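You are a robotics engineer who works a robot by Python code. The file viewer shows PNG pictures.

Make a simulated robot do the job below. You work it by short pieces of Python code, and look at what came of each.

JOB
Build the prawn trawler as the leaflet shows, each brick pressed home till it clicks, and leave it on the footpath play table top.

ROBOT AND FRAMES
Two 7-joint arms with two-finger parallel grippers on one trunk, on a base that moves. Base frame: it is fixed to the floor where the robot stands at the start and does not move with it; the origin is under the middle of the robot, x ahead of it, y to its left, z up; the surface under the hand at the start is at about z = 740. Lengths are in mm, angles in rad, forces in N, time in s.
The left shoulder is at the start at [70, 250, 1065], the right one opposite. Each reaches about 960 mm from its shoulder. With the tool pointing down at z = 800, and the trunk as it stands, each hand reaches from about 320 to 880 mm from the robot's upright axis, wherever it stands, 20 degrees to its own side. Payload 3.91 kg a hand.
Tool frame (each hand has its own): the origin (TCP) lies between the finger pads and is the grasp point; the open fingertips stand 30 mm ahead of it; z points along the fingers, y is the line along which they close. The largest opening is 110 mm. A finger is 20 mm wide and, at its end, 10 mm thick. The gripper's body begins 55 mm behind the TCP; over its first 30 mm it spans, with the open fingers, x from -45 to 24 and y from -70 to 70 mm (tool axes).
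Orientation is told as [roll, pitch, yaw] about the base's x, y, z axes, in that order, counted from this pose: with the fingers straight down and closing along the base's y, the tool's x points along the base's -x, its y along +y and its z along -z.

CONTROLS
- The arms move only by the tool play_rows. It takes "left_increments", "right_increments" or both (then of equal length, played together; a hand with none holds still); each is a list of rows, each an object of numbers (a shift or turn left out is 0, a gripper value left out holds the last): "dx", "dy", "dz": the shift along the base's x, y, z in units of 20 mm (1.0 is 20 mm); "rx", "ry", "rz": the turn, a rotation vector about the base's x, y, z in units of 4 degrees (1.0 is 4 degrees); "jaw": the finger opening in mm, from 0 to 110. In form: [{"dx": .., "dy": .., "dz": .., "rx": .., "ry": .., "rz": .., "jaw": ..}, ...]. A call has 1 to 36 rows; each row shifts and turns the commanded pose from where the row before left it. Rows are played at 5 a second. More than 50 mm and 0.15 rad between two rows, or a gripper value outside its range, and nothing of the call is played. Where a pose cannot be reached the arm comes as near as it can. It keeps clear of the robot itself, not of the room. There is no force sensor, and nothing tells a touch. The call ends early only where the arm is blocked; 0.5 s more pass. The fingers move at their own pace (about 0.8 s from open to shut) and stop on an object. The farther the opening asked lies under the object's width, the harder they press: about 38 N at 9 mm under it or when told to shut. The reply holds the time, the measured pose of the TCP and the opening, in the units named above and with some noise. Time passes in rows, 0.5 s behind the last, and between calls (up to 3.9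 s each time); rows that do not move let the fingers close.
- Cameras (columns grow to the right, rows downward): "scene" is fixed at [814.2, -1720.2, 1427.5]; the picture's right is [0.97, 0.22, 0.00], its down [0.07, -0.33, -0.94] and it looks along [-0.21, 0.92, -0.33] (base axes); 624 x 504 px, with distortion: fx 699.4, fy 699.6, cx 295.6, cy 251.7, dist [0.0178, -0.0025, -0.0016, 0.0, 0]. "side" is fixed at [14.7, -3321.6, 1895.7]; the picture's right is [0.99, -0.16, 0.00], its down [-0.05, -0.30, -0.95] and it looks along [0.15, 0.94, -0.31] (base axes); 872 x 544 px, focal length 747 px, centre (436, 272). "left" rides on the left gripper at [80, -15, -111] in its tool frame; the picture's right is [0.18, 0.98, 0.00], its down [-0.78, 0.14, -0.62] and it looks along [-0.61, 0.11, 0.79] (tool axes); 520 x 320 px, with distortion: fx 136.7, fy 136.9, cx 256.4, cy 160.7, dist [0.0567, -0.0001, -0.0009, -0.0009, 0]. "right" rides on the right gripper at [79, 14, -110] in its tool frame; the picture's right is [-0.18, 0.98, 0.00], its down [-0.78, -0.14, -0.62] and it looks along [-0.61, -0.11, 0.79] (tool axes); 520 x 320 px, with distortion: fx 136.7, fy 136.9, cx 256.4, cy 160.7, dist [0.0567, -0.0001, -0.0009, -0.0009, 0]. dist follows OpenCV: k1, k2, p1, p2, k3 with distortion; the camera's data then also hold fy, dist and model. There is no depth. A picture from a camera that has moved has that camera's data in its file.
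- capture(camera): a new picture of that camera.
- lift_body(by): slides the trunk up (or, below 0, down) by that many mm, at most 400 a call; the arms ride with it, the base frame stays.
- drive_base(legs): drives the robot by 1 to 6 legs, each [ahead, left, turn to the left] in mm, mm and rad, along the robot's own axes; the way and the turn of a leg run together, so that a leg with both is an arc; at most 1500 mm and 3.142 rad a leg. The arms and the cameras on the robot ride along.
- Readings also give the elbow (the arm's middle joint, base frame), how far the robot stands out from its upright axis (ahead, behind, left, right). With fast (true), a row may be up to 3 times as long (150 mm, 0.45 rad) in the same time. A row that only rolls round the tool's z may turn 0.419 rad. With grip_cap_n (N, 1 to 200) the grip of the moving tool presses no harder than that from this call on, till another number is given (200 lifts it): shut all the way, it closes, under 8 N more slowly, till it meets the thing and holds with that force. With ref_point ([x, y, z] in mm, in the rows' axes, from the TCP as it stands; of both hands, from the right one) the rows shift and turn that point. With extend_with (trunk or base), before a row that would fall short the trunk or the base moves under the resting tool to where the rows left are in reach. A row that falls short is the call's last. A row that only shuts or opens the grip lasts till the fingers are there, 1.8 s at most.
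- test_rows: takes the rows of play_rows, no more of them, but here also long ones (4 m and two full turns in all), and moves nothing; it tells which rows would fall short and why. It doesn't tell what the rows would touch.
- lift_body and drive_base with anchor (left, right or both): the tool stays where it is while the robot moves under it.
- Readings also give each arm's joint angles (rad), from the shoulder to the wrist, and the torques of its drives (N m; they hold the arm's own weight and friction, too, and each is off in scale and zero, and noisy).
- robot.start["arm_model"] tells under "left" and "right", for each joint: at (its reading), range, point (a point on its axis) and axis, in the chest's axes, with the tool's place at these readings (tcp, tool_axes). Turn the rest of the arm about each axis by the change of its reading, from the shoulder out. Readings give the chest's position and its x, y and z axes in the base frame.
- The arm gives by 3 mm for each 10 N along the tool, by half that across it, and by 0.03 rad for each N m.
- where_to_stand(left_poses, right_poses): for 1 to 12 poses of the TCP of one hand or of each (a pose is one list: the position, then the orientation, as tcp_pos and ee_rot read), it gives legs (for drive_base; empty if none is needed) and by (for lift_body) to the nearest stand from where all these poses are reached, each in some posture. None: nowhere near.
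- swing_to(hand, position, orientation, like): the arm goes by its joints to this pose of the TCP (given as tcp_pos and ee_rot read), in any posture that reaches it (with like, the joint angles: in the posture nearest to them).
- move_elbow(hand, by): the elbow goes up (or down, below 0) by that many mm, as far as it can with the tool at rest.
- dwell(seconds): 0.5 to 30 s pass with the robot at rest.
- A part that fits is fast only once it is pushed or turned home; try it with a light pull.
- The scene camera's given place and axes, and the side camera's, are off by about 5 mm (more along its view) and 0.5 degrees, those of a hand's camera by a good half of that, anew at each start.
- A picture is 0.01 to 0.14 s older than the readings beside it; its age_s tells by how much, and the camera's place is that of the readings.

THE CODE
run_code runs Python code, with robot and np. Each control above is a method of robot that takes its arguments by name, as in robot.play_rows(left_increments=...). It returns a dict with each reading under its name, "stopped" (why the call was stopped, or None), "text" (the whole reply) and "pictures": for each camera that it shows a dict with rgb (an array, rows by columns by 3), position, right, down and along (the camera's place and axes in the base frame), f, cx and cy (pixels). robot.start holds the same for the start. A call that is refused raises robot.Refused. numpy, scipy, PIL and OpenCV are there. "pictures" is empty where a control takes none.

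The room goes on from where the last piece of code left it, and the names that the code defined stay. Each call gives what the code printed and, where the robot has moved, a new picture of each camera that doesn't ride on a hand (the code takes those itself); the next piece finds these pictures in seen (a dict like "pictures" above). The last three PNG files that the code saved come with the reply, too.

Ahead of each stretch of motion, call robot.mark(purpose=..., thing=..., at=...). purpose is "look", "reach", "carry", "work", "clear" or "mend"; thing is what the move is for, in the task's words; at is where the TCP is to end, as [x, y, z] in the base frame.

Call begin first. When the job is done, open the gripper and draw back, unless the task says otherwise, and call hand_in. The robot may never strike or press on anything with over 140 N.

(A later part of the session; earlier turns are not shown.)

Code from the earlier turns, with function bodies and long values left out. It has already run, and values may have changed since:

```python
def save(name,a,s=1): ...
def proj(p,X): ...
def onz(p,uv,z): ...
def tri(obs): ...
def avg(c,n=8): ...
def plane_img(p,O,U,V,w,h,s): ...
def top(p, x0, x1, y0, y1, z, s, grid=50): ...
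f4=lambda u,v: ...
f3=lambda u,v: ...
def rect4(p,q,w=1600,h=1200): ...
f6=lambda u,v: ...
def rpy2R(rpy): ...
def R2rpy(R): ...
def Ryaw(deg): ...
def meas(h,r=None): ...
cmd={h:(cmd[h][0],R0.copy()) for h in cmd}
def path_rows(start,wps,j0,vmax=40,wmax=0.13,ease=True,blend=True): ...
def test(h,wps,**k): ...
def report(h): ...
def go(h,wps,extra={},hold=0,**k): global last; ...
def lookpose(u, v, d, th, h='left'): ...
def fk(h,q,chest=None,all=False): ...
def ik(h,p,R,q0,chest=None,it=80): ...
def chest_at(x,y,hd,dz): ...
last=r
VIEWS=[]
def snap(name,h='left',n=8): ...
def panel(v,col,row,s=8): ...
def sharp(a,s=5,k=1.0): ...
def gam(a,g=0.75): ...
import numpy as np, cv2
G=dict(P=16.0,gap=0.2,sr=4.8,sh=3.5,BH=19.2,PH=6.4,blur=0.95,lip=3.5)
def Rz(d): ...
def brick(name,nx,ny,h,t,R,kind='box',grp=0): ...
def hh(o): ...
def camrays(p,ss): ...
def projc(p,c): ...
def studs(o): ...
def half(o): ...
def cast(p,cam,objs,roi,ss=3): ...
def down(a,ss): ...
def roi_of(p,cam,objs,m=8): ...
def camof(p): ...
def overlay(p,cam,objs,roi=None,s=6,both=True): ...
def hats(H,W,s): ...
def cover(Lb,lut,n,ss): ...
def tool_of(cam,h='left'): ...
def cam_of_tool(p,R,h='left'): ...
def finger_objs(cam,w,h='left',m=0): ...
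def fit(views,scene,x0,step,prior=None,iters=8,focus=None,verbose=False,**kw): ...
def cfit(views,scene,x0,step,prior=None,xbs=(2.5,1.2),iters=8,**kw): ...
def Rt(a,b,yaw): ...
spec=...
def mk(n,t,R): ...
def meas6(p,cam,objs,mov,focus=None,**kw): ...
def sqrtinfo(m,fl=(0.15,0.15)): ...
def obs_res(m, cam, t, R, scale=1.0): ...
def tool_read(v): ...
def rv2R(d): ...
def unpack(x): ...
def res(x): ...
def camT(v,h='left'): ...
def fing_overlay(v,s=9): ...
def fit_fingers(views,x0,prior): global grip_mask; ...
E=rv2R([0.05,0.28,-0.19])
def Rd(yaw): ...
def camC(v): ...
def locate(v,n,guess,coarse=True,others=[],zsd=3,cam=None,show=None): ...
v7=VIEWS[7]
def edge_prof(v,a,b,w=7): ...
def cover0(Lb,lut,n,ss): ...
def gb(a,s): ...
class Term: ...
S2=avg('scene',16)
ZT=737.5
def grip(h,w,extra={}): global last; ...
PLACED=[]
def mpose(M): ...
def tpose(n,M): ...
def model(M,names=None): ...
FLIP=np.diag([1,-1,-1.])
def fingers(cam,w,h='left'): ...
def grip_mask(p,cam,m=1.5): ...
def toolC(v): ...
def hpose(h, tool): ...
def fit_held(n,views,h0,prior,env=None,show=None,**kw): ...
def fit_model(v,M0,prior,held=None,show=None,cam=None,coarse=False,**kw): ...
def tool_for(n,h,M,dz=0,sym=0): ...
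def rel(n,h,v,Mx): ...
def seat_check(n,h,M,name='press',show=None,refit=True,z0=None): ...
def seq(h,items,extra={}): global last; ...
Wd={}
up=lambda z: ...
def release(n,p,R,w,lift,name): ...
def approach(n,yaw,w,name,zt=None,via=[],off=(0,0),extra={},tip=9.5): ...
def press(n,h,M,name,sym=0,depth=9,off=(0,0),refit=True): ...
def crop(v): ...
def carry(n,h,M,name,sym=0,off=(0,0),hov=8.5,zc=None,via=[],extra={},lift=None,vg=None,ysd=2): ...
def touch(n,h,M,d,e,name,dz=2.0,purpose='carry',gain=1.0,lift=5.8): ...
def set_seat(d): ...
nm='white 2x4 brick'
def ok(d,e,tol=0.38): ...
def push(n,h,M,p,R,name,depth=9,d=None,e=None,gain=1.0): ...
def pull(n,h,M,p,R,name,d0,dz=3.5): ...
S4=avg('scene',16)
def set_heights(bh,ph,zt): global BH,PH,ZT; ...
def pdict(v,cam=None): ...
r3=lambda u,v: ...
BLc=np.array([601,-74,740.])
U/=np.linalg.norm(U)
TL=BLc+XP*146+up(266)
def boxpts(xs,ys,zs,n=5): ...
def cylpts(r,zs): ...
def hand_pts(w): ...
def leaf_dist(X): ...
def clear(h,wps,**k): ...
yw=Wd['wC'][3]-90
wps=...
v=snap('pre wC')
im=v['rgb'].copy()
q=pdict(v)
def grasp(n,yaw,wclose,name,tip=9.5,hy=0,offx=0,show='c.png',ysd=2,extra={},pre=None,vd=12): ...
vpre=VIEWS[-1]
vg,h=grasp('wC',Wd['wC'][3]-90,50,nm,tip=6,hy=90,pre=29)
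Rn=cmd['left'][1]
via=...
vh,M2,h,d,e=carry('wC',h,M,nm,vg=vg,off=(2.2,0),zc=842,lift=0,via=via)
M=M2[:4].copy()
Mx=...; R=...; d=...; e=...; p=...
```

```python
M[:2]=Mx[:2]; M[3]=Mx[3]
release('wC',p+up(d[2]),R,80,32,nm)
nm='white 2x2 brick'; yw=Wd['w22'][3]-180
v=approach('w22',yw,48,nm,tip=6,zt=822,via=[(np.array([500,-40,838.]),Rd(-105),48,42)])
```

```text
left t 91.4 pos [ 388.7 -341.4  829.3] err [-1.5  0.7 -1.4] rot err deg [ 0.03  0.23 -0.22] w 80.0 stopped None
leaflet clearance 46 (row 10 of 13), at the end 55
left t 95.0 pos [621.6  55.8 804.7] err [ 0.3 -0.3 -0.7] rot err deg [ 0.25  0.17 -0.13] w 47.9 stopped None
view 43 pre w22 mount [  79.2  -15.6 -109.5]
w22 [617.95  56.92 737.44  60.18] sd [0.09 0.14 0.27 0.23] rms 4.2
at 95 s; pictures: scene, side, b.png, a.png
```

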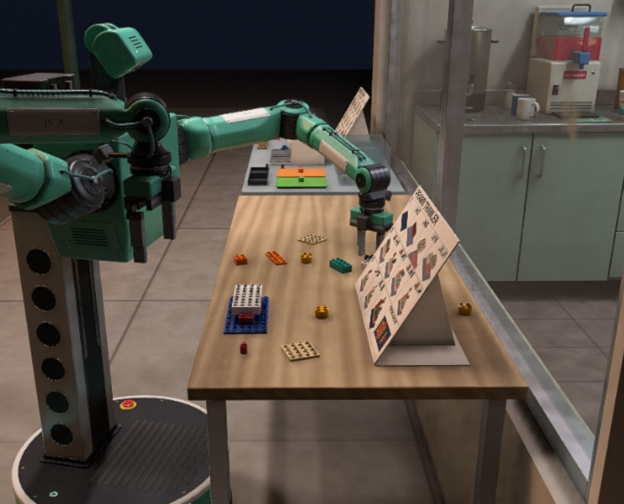

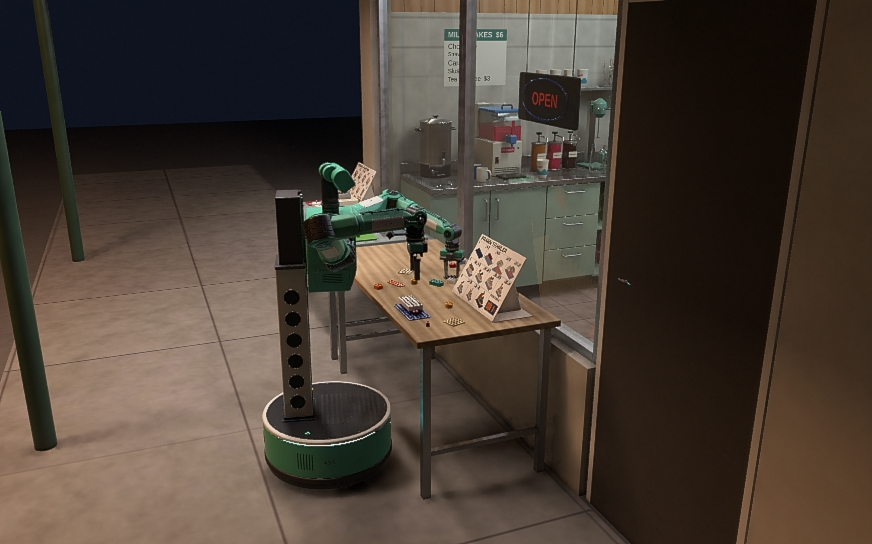

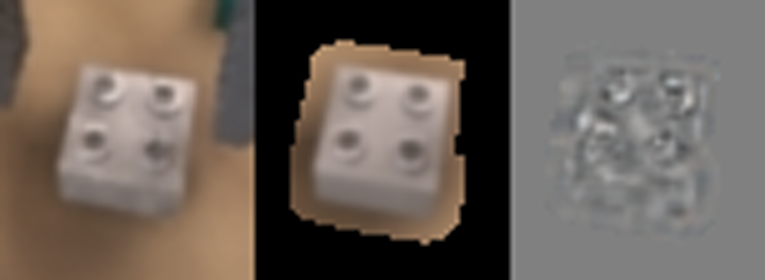

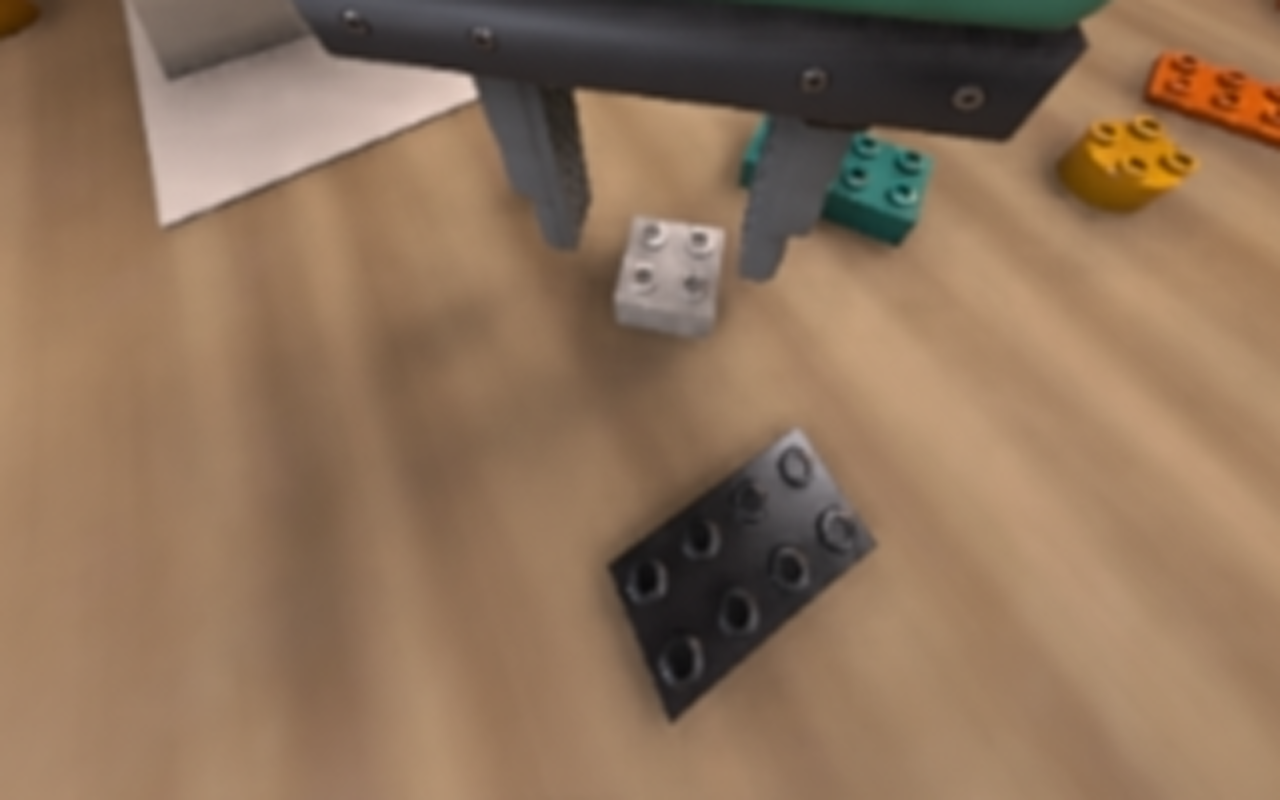

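```python
vg,h=grasp('w22',Wd['w22'][3]-180,18,nm,tip=6,hy=0,offx=-4.0,pre=22)
via=[(np.array([520,-20,836.]),Rd(-108),None,42)]
vh,M2,h,d,e=carry('w22',h,M,nm,vg=vg,off=(2.2,0),zc=842,lift=36,via=via)
```

```text
leaflet clearance 58 (row 0 of 4), at the end 60
left t 97.1 pos [618.7  60.2 771.4] err [-0.8  0.1 -1.7] rot err deg [ 0.28  0.22 -0.18] w 30.8 stopped None
view 44 grip w22 mount [  79.4  -14.9 -110.4]
held w22 [-3.64  0.38 36.05  0.45 -0.02  0.01] sd [0.1  0.08 0.09 0.24 0.1  0.1 ] [4.7]
leaflet clearance 49 (row 2 of 18), at the end 232
left t 101.2 pos [ 395.8 -370.3  805.1] err [-1.  -0.2 -2.9] rot err deg [-0.    0.14 -0.51] w 30.8 stopped None
view 45 hover w22 mount [  78.8  -15.4 -111.3]
model [ 382.9  -308.4   740.25  -76.27   -0.61   -0.06] sd [0.02 0.02 0.04 0.01 0.03 0.02] 4.8
held w22 [-3.59  0.31 36.09  0.44 -0.06  0.  ] sd [0.09 0.06 0.09 0.2  0.1  0.1 ] [4.7, 5.2]
  part off its seat (i,j,up) [ 3.19 -0.93  6.02] deg [ 0.08  0.57 -0.21]
at 101 s; pictures: scene, side, a.png, b.png, c.png
```

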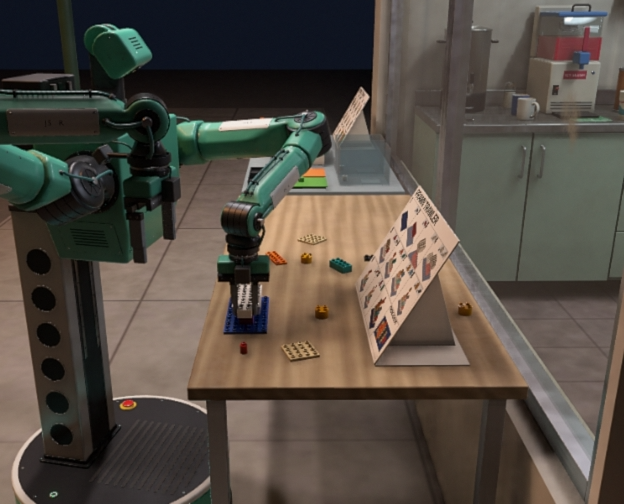

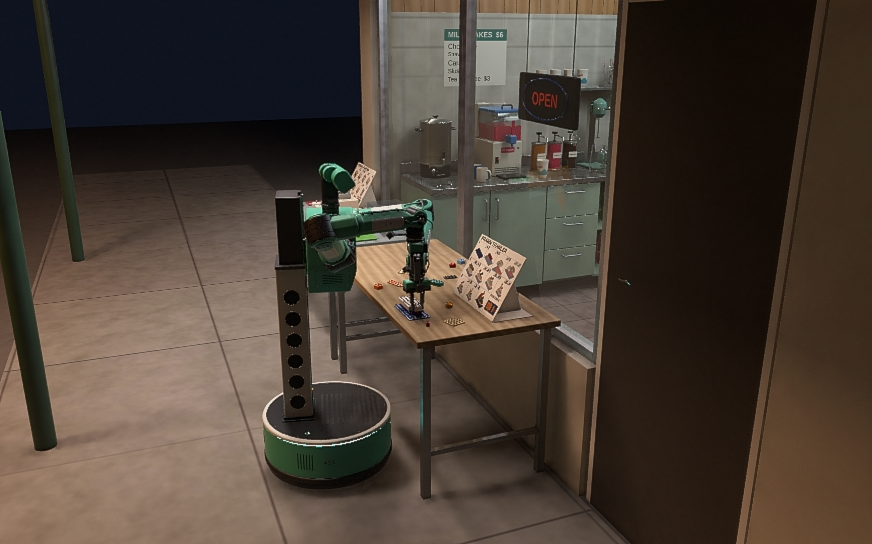

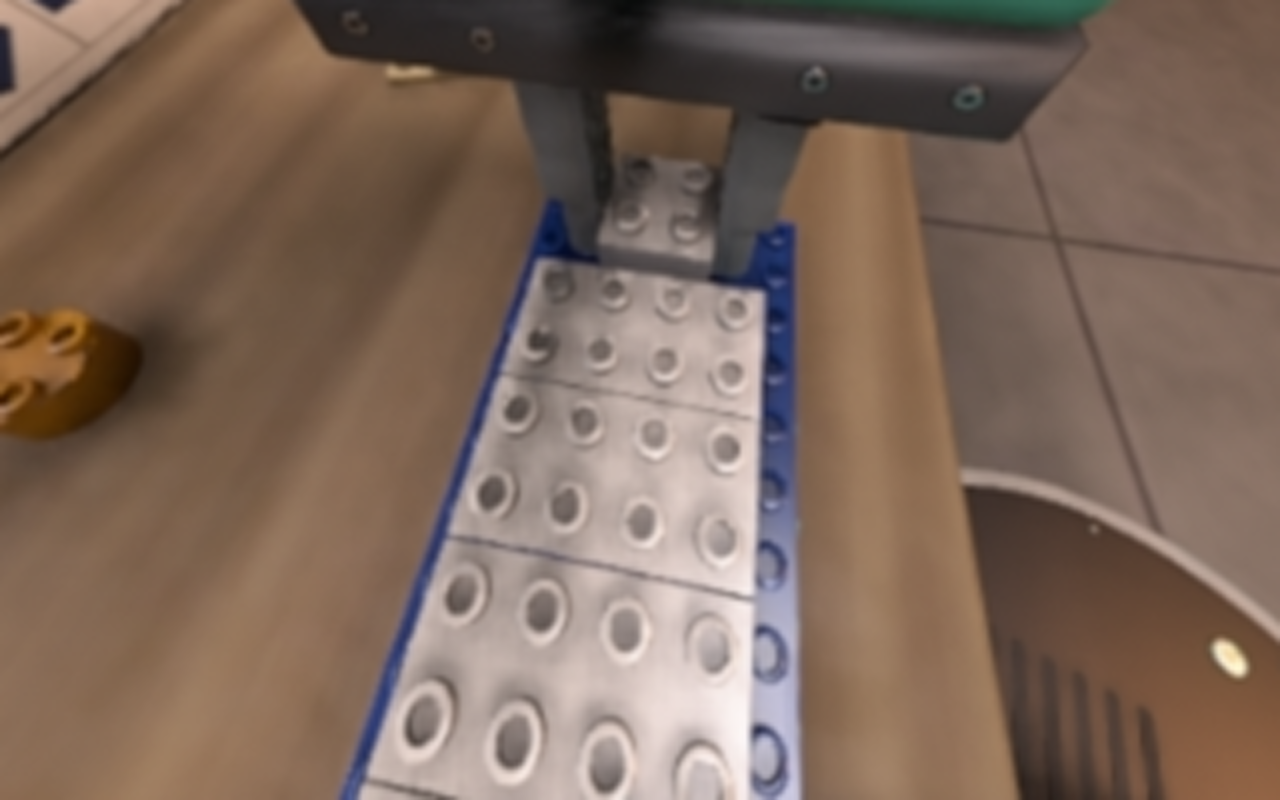

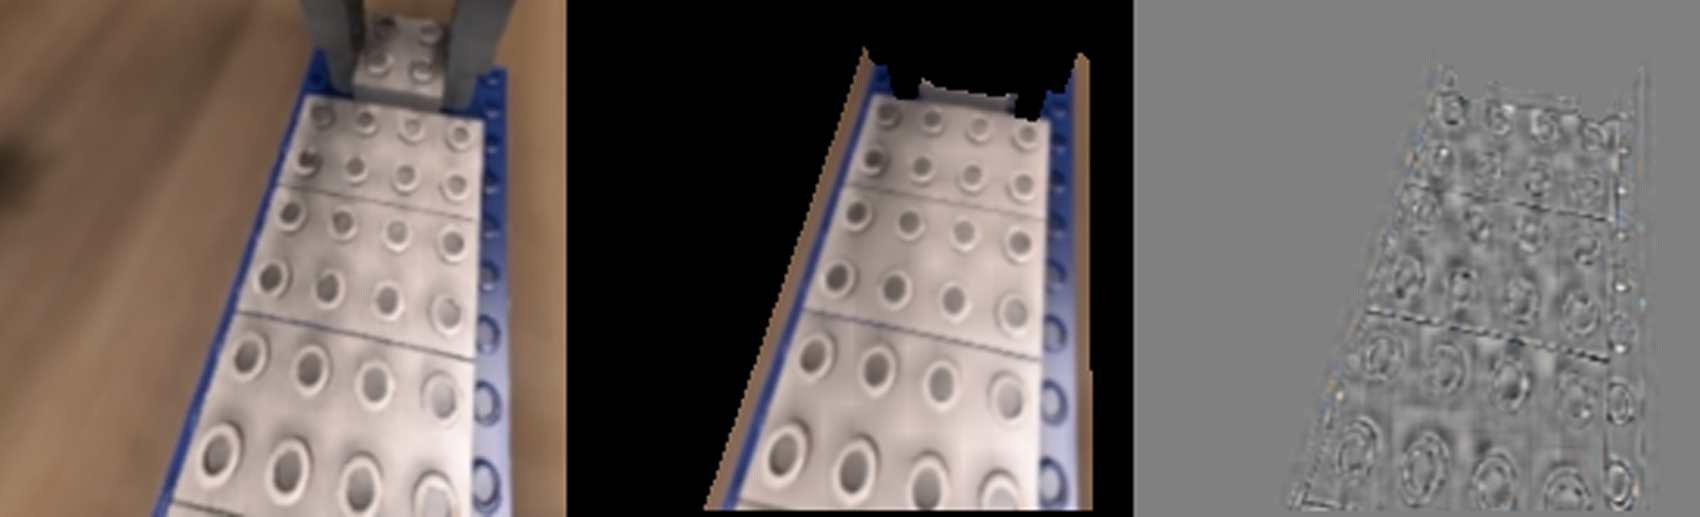

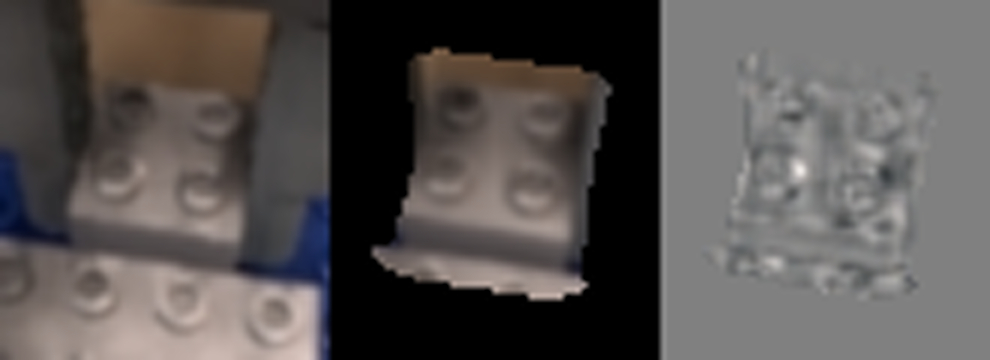

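```python
h[1]=0.18; h[3]=-0.05; d,e=rel('w22',h,vh,M2)
BIAS=np.array([0.25,-0.08,0.]); M=M2[:4].copy(); set_seat(d)
p,R,Mx,d,e=touch('w22',h,M,d,e,nm,dz=1.0)
if ok(d,e,0.45): p,R,Mx,d,e=push('w22',h,M,p,R,nm,depth=5.5)
```

```text
part off its seat (i,j,up) [ 3.19 -1.06  6.02] deg [ 0.08  0.57 -0.7 ]
seat z 801.95
left t 102.4 pos [ 396.6 -367.5  800.6] err [-0.4 -0.4 -2.4] rot err deg [ 0.05  0.39 -0.12] w 30.8 stopped None
view 46 touch w22 mount [  80.3  -15.6 -110.4]
model [ 383.18 -307.94  739.55  -76.53   -0.28   -0.28] sd [0.02 0.02 0.03 0.01 0.02 0.02] 5.4
  part off its seat (i,j,up) [ 0.45 -0.03  2.03] deg [-0.21  0.3   0.26]
left t 103.1 pos [ 396.3 -367.4  796.8] err [-0.7 -0.3  0.3] rot err deg [ 0.08  0.28 -0.12] w 30.8 stopped None
view 47 press w22 mount [  79.8  -15.9 -111.4]
model [ 383.13 -307.99  736.44  -76.5    -0.36   -0.11] sd [0.02 0.02 0.03 0.01 0.02 0.02] 4.9
  part off its seat (i,j,up) [ 0.41 -0.09 -1.4 ] deg [-0.03  0.34  0.23]
  force about 14 N [20.81, 0.08, 11.07, -0.11, 0.2, -0.03, 0.12]
at 103 s; pictures: scene, side, a.png
```

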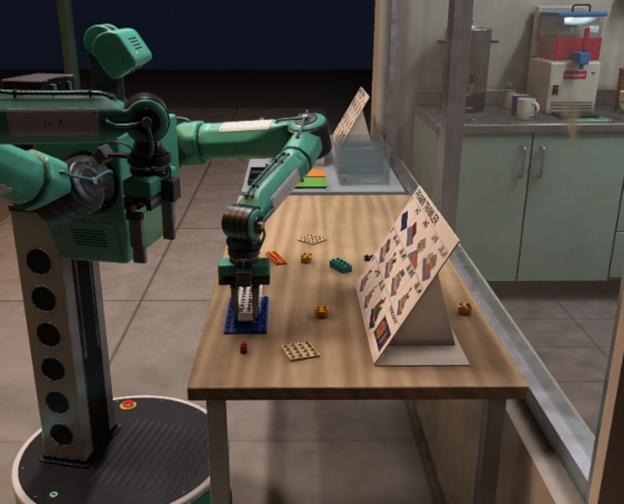

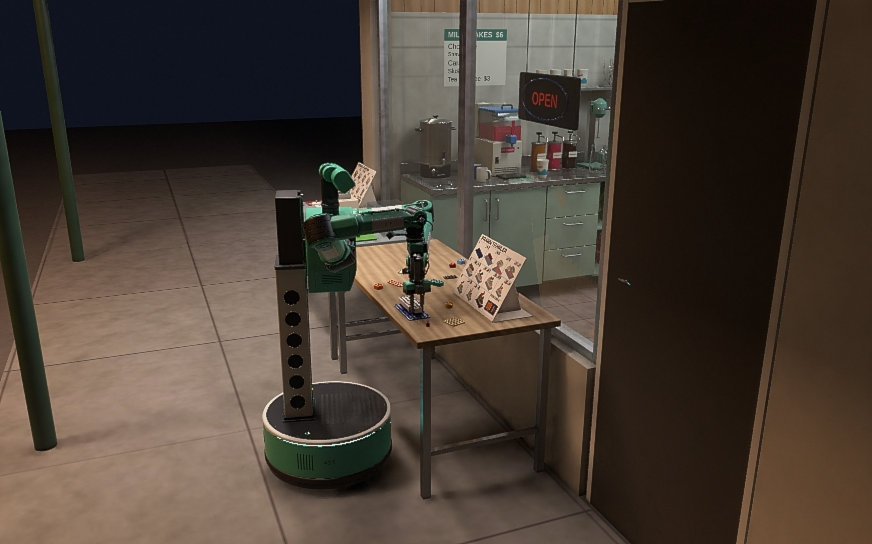

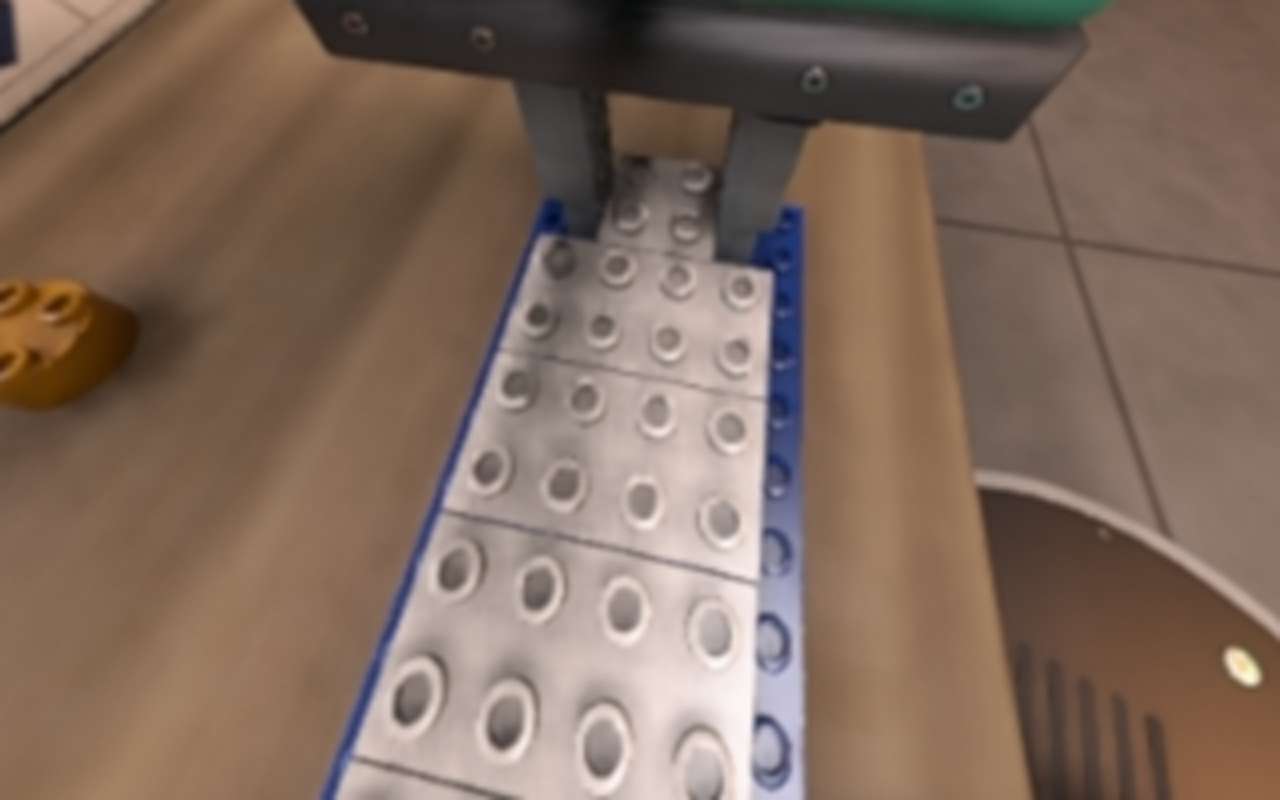

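```python
S5=avg('scene',16); vlast=VIEWS[-1]
def scene_tip(Sx,v,Mx,placed,held,w,extra_objs=[],name='a.png'):
    Gs=dict(G); G['blur']=0.62; G['cblur']=1.2
    try:
        C0,Rc0=camof(Sx); tool=toolC(v)
        base=[mk('plate',*mpose(Mx))]+[mk(n,*tpose(n,Mx)) for n in placed]+([mk(held[0],*hpose(held[1],tool))] if held else [])+extra_objs
        def fing(dz,dy):
            p,R=tool; o=[]
            for s in(-1,1):
                o.append(brick('f',20,10,60,p+R@[0,s*(w/2+5)+dy,30+dz],R@FLIP,'plain'))
            return o
        def sc(x,k): return (C0+Rc0.T@[x[0],x[1],x[2]],Rc0),base+fing(x[3],x[4])
        x,sd,T=cfit([Sx],sc,[-12,6,0,2,0],[1,1,15,1,1],prior=[20,20,20,5,1],xbs=(3,1.5,0.7),iters=12)
        print(x.round(2),sd.round(2),T[0].rms); save(name,T[0].show(7))
    finally: G.update(Gs)
    return x
print(proj(S2,np.array([[349+9,-412,742]])), 'expect near',215+107/12,285+565/12)
t,Rm=mpose([383.3,-309.6,737.3,-76.5]); c=t+Rm@[96,-48,5.2]; print(proj(S2,c))
x=scene_tip(S5,vlast,Mx,PLACED,('w22',h),30.8,name='a.png')
x=scene_tip(S4,VIEWS[33],np.array([382.79,-309.49,739.7,-76.52,-0.32,0]),['rB','rA','wD','wB'],('wA',np.array([0.2,0.17,35.1,89.9,0,0])),62.6,name='b.png')
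x=scene_tip(S2,v7,np.array([383.3,-309.8,737.2,-76.5]),[],None,49.7,[mk('rB',[503.3,-356.3,737.2],Rz(-85.7)),mk('yB',[552.3,-276.9,737.2],Rz(13.4))],name='c.png')
```

```text
[[225.44809914 337.08166751]] expect near 223.91666666666666 332.0833333333333
[225.58302617 337.35470044]
[  7.81  11.23 -10.98  -3.55  11.06] [0.19 0.22 2.44 0.51 0.19] 12.167499933598538
[ 3.81 12.85 30.65 -6.89 12.49] [0.19 0.19 2.32 0.43 0.22] 9.329944938912094
[ 6.84 12.21 -9.83 -5.65 12.51] [0.11 0.14 1.53 0.34 0.17] 8.22368378040298
at 103 s; pictures: a.png, b.png, c.png
```

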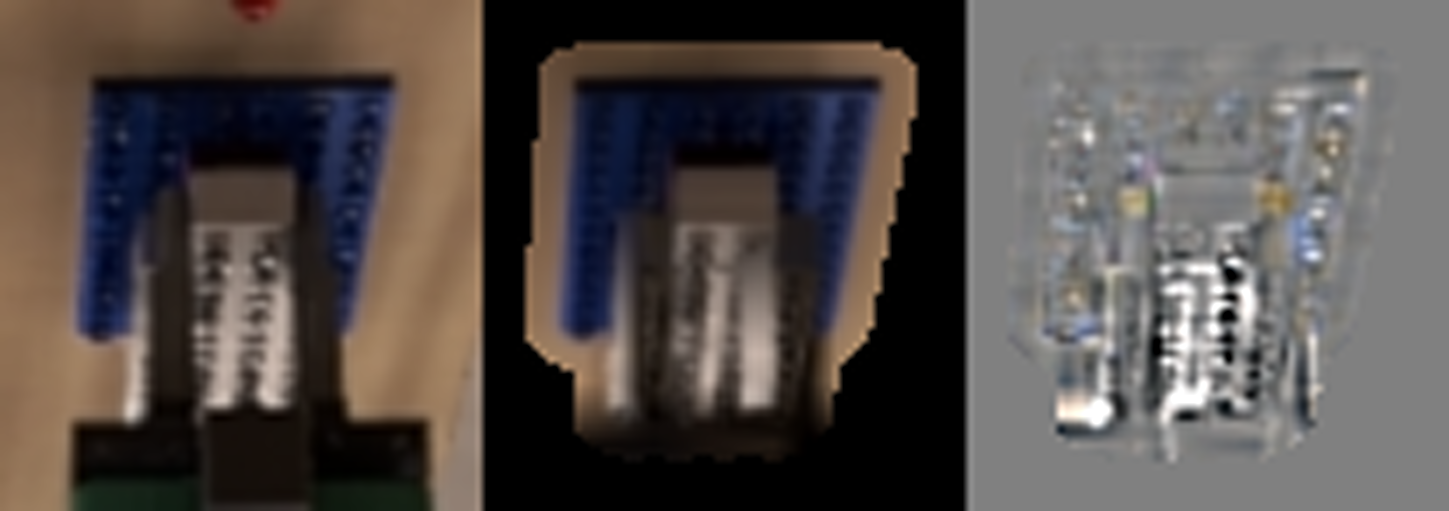

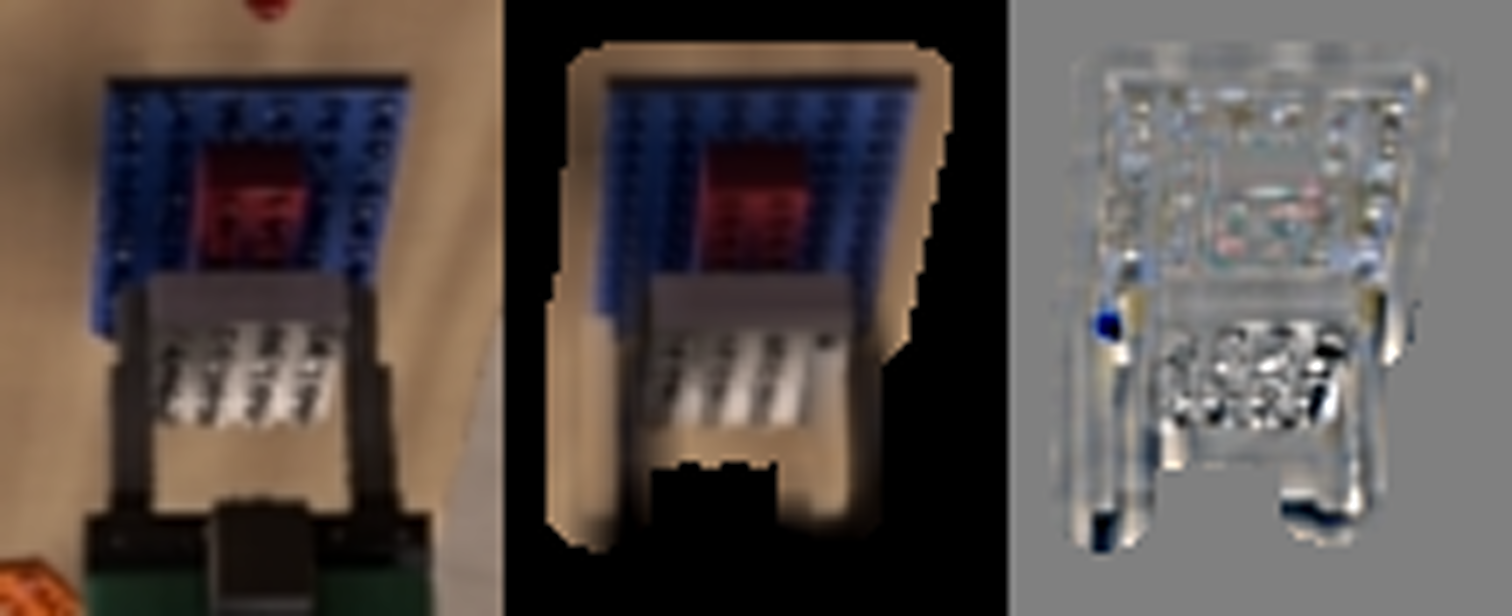

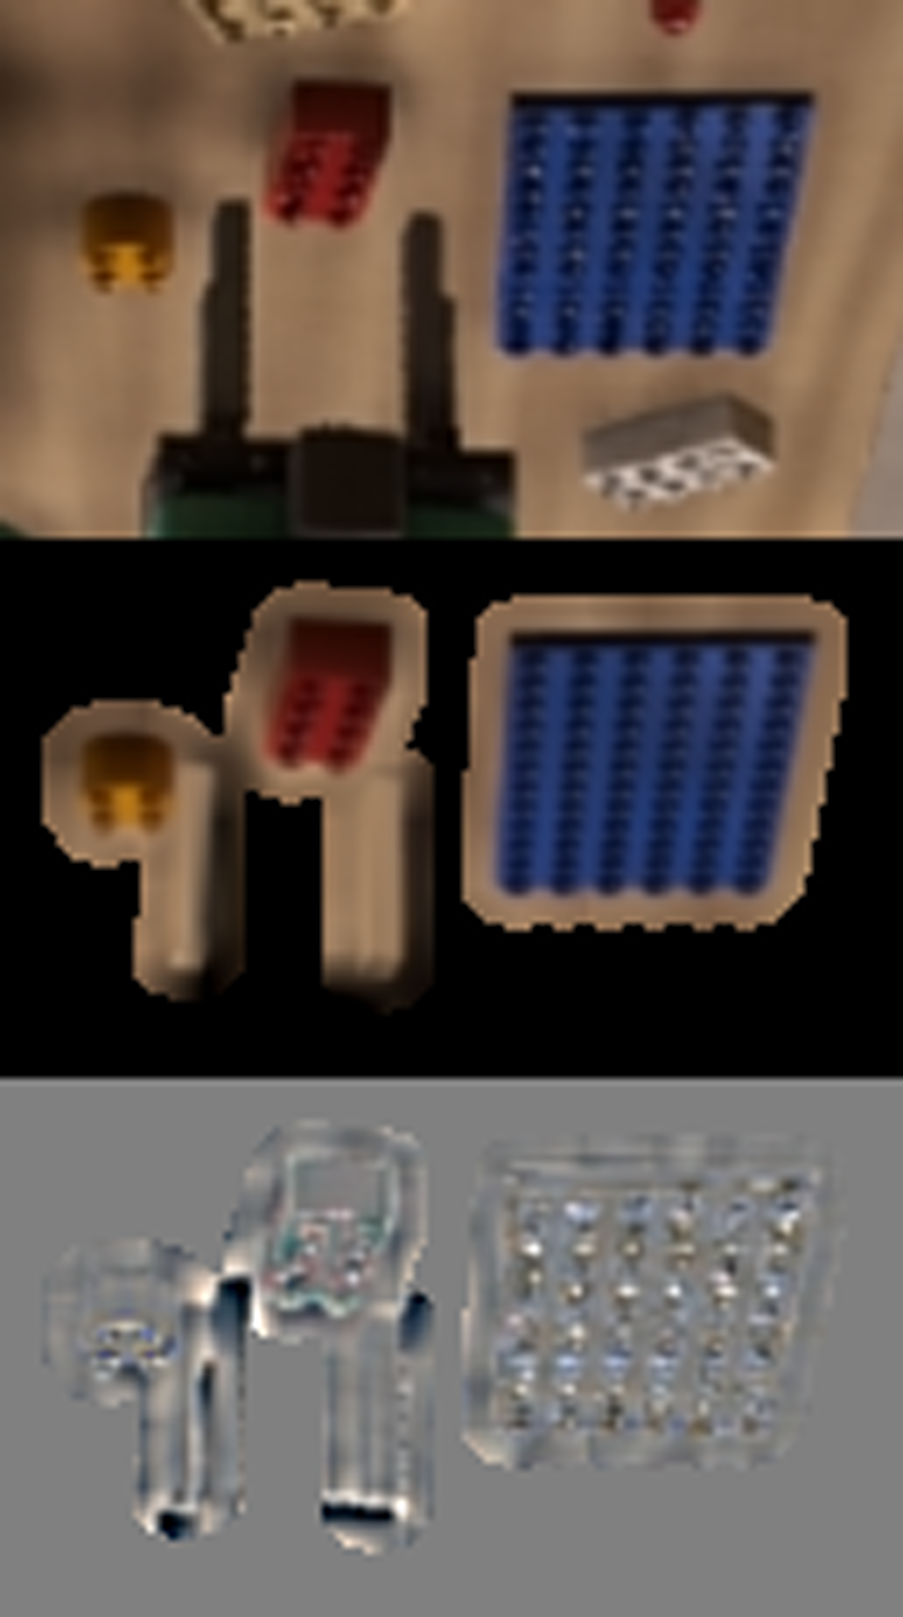

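```python
def scene_tip(Sx,v,Mx,placed,held,w,extra_objs=[],name='a.png'):
    Gs=dict(G); G['blur']=0.55; G['cblur']=1.2
    try:
        C0,Rc0=camof(Sx); tool=toolC(v)
        base=[mk('plate',*mpose(Mx))]+[mk(n,*tpose(n,Mx)) for n in placed]+([mk(held[0],*hpose(held[1],tool))] if held else [])+extra_objs
        def fing(dz,dy):
            p,R=tool; return [brick('f',20,10,26,p+R@[0,s*(w/2+5)+dy,30+dz],R@FLIP,'plain') for s in(-1,1)]
        def upper(dy):
            p,R=tool; return [brick('f',20,14,70,p+R@[0,s*(w/2+7)+dy,6],R@FLIP,'plain') for s in(-1,1)]
        def sc(x,k): return (C0+Rc0.T@[x[0],x[1],x[2]],Rc0),base+fing(x[3],x[4])+upper(x[4])
        x,sd,T=cfit([Sx],sc,[6.8,12,-10,2,0],[1,1,15,1,1],prior=[20,20,10,5,1],xbs=(0.7,),iters=12,focus=list(range(len(base)+2)))
        print(x.round(2),sd.round(2),T[0].rms); save(name,T[0].show(7)[::-1,::-1])
    finally: G.update(Gs)
    return x
x=scene_tip(S5,vlast,Mx,PLACED,('w22',h+[0.4,0,-1.4,0,0,0]),30.8,name='a.png')
x=scene_tip(S4,VIEWS[33],np.array([382.79,-309.49,739.7,-76.52,-0.32,0]),['rB','rA','wD','wB'],('wA',np.array([0.2,0.17,35.1,89.9,0,0])),62.6,name='b.png')
x=scene_tip(S2,v7,np.array([383.3,-309.8,737.2,-76.5]),[],None,49.7,[mk('rB',[503.3,-356.3,737.2],Rz(-85.7)),mk('yB',[552.3,-276.9,737.2],Rz(13.4))],name='c.png')
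```

```text
[ 7.69 11.05 -8.69  3.38  0.41] [0.13 0.14 1.65 0.47 0.13] 8.369551164412014
[ 6.87  8.79 -7.45  2.42  0.08] [0.12 0.12 1.4  0.35 0.13] 5.858840553970581
[  6.81  12.3  -10.01   4.24   0.28] [0.07 0.09 1.   0.15 0.11] 5.437873671095318
at 103 s; pictures: a.png, b.png, c.png
```

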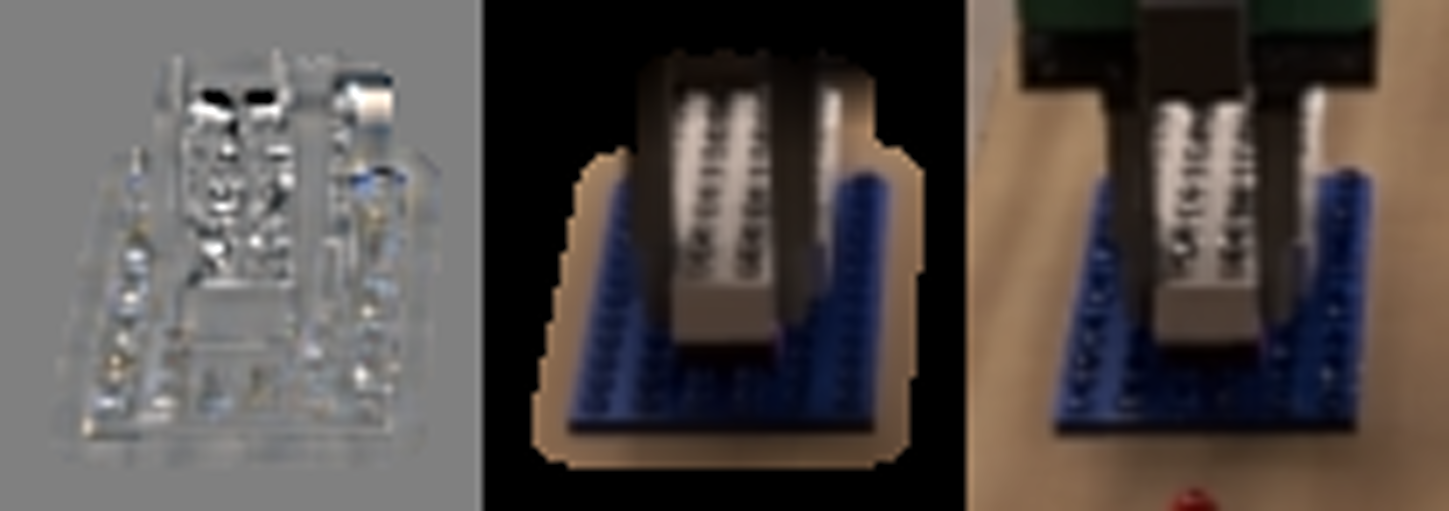

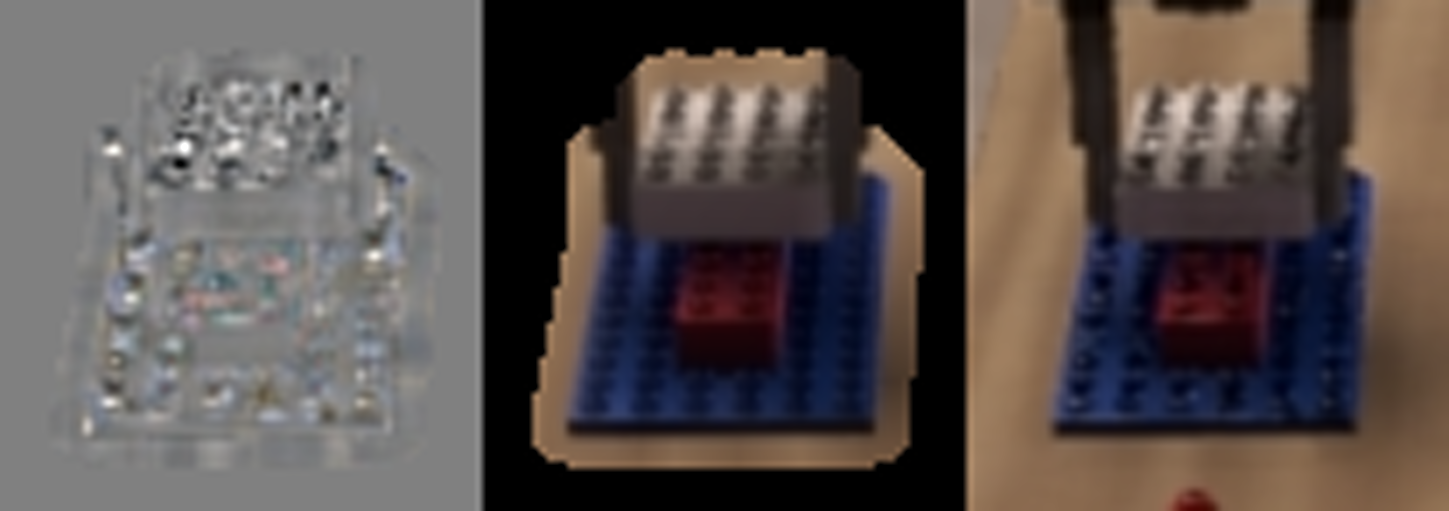

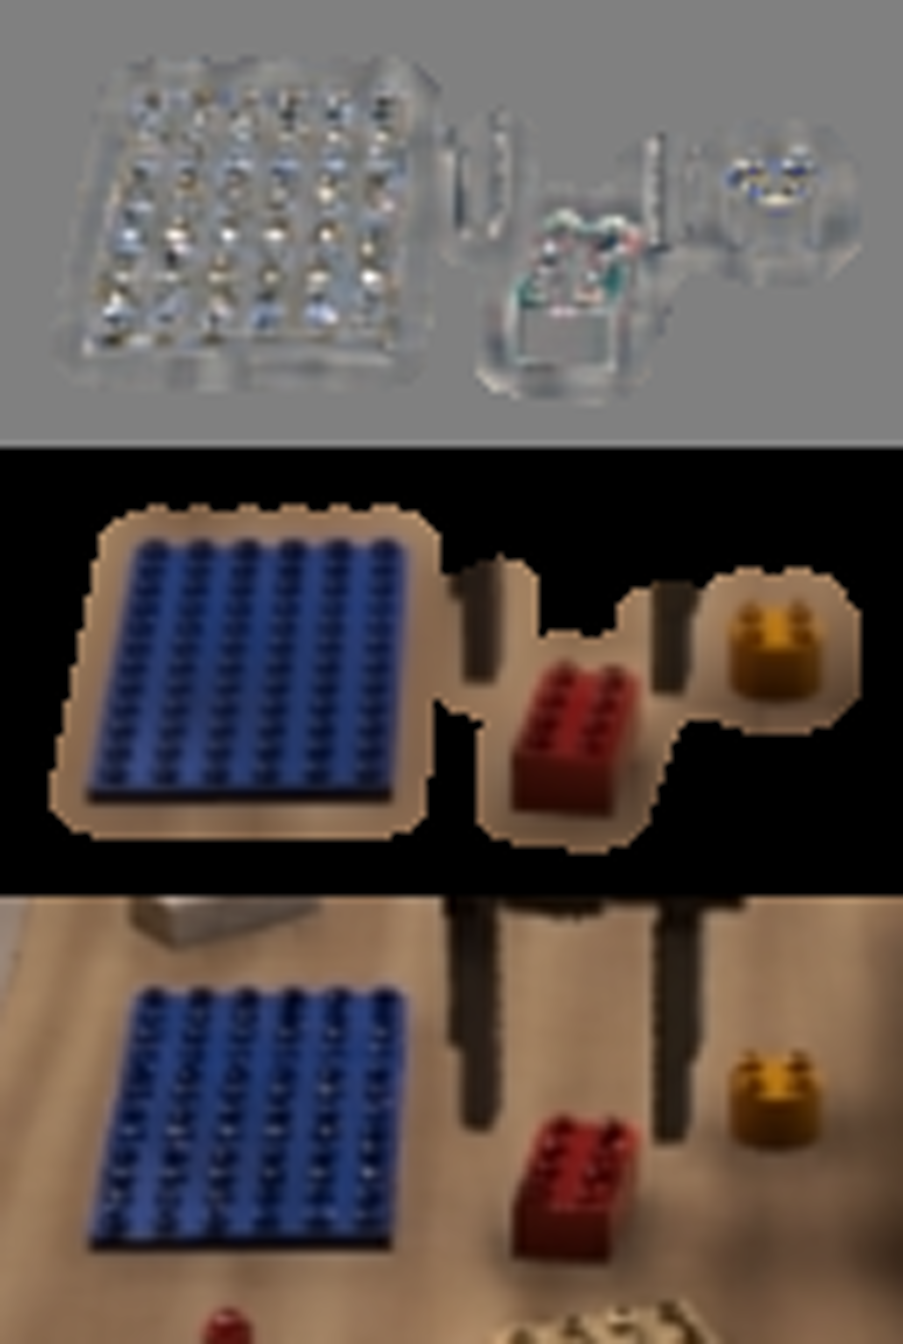

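```python
M[:2]=Mx[:2]; M[3]=Mx[3]; M[2]=739.0
release('w22',p+up(d[2]),R,46,32,nm)
nm='tan 4x4 plate'
p0=cmd['left'][0]
v=approach('tanB',Wd['tanB'][3],82,nm,tip=4,zt=812,via=[(p0+[50,-30,3],Rd(-70),82,40)])
```

```text
left t 104.8 pos [ 397.4 -367.2  830. ] err [ 0.4 -0.1 -2.5] rot err deg [ 0.11  0.41 -0.12] w 45.6 stopped None
leaflet clearance 94 (row 5 of 6), at the end 94
left t 107.0 pos [ 539.6 -459.1  788.4] err [-2.1 -0.2 -2.5] rot err deg [ 0.04  0.07 -0.31] w 81.6 stopped None
view 48 pre tanB mount [  79.4  -13.8 -110.7]
tanB [ 542.11 -458.5   742.05  -58.08] sd [0.08 0.08 0.18 0.11] rms 4.5
at 107 s; pictures: scene, side, b.png, a.png
```

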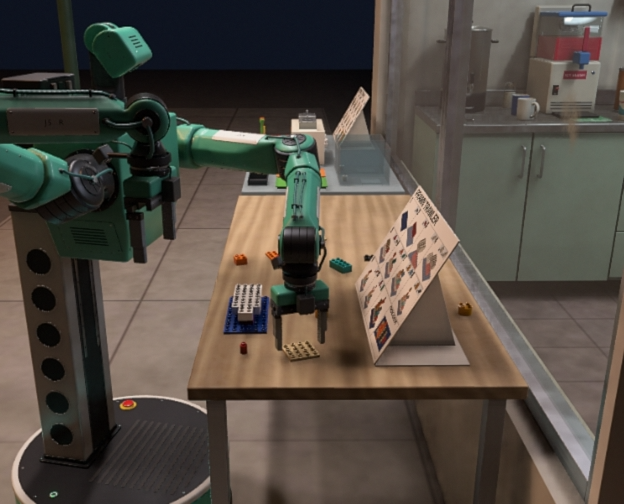

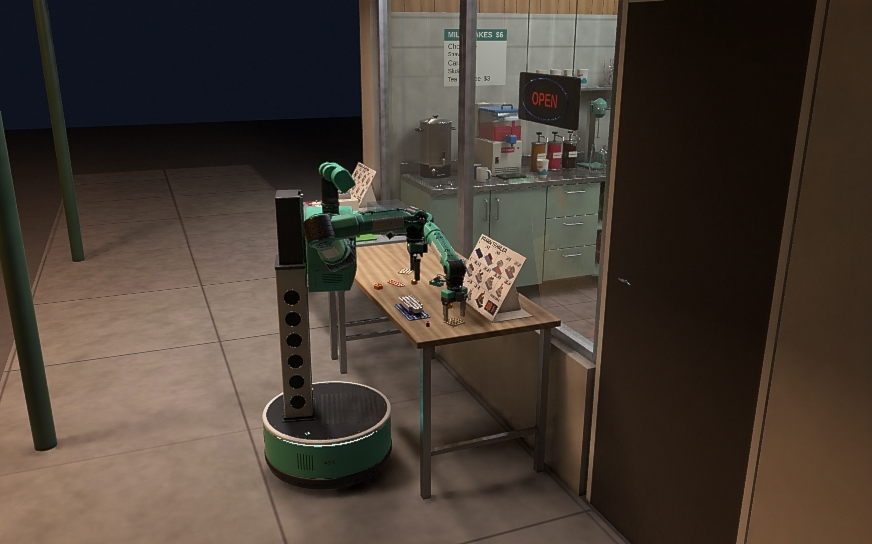

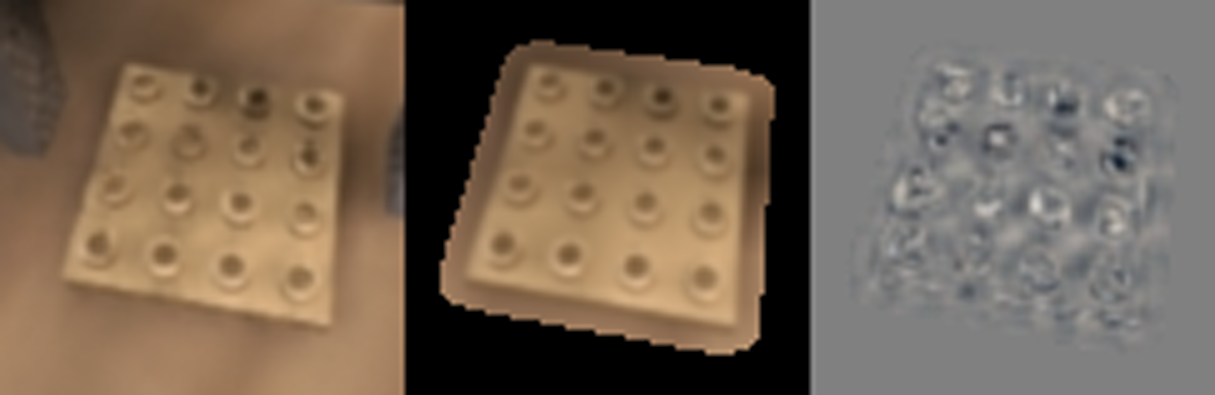

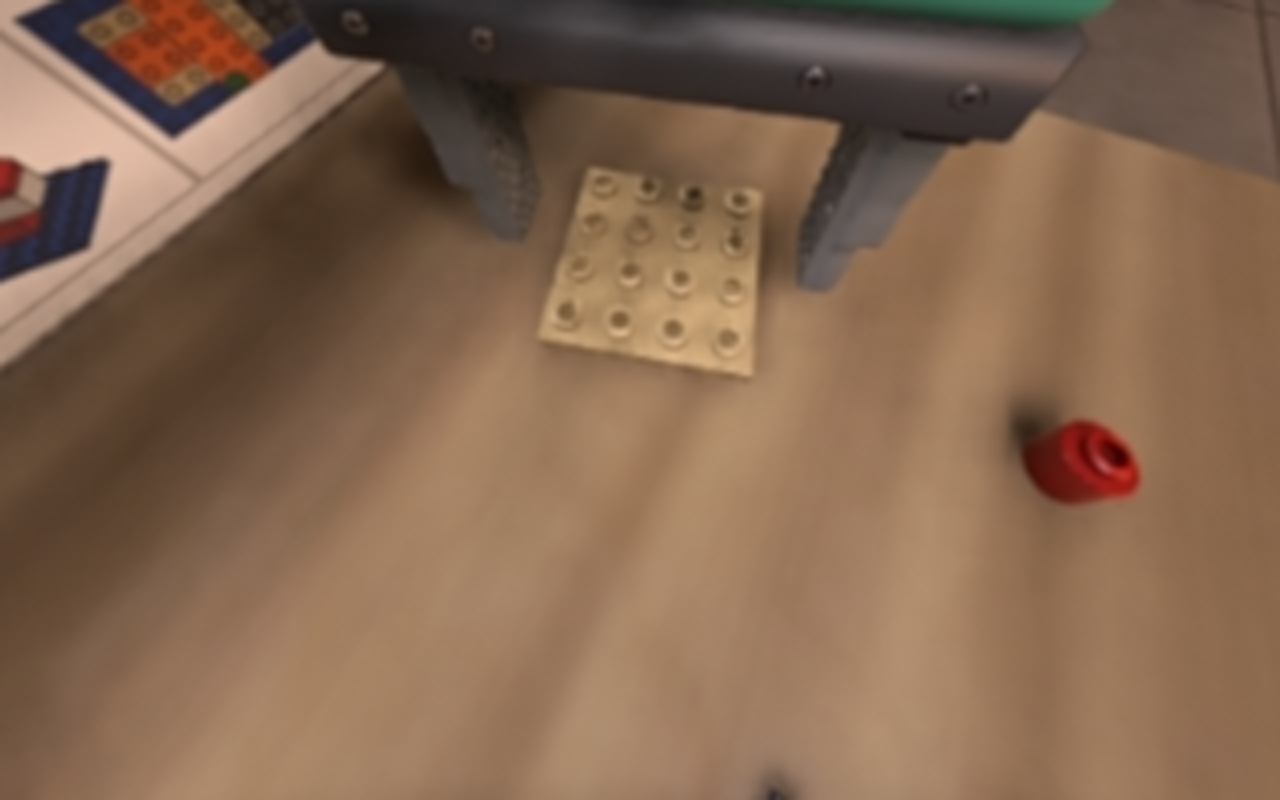

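```python
def zerr(k=4):
    out=[]
    for v in VIEWS[-k:]:
        if v['name'].startswith(('press','touch')): continue
        p_,R_=tool_read(v); out.append(p_[2]-v['cmd'][0][2])
    return np.round(out,1)
print([ (v['name'],round(tool_read(v)[0][2]-v['cmd'][0][2],1)) for v in VIEWS[6:] if not v['name'].startswith(('press','touch'))])
v=VIEWS[-1]; cam=camC(v)
for ch in 'YC':
    x,sd,T=fit([v],lambda x,k:(cam,[mk('tanB',x[:3],Rz(x[3]))]),Wd['tanB'],[.5,.5,.6,.6],chans=ch); print(ch,x.round(2),sd.round(2))
Wd['r1']=locate(v,'r1',[426.8,-483,740,0])
x=Wd['tanB']; R=Rd(x[3]); pg=np.r_[x[:2],774.3]-(E@R)@[0.6,0.2,0]
robot.mark(purpose='reach',thing=nm,at=pg.round().tolist())
seq('left',[('path',[(pg+up(6),R,None,8),(pg,R,None,3)])])
v=snap('down tanB'); x2=locate(v,'tanB',x,show='b.png'); print('plate bottom in tool z',pg[2]-x2[2],tool_read(v)[0],last['left_joint torques'],VIEWS[-2]['state']['left_joint torques'])
S6=avg('scene',12); save('a.png',cv2.resize(S6['rgb'][320:375,260:340],None,fx=14,fy=14,interpolation=cv2.INTER_LANCZOS4))
```

```text
[('above rB', np.float64(-1.1)), ('pre rB', np.float64(-0.8)), ('grip rB', np.float64(-0.8)), ('hover rB', np.float64(-0.5)), ('pull', np.float64(-0.7)), ('pre rA', np.float64(-1.2)), ('grip rA', np.float64(-1.3)), ('hover rA', np.float64(-0.4)), ('pull rA', np.float64(-0.9)), ('pre wD', np.float64(-0.7)), ('grip wD', np.float64(-0.6)), ('hover wD', np.float64(-1.1)), ('pull wD', np.float64(-0.7)), ('pre wB', np.float64(0.4)), ('grip wB', np.float64(-0.6)), ('hover wB', np.float64(-1.9)), ('pre wA', np.float64(-1.2)), ('grip wA', np.float64(-1.2)), ('hover wA', np.float64(-2.4)), ('pull wA', np.float64(-2.7)), ('pre wC', np.float64(-1.0)), ('grip wC', np.float64(-2.4)), ('hover wC', np.float64(-1.7)), ('pre w22', np.float64(-1.9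)), ('grip w22', np.float64(-2.4)), ('hover w22', np.float64(-3.1)), ('pre tanB', np.float64(-3.1))]
Y [ 542.18 -458.54  741.82  -57.97] [0.08 0.09 0.2  0.11]
C [ 542.23 -458.67  741.82  -57.92] [0.18 0.21 0.4  0.24]
r1 [ 425.37 -489.4   731.8    14.12] sd [0.11 0.16 0.26 1.51] rms 2.3
left t 108.3 pos [ 541.6 -460.3  771.5] err [-0.7 -1.2 -2.8] rot err deg [ 0.04  0.07 -0.55] w 81.6 stopped None
view 49 down tanB mount [  80.5  -15.1 -112.5]
tanB [ 542.57 -458.78  740.95  -57.7 ] sd [0.08 0.08 0.17 0.12] rms 4.7
plate bottom in tool z 33.35086371969908 [ 541.13200773 -460.23429002  771.83987966] [29.84, -0.2, 13.89, -0.33, 0.12, -0.17, 0.19] [29.65, 0.95, 14.22, -0.92, 0.23, -0.22, 0.12]
at 108 s; pictures: scene, side, b.png, a.png
```

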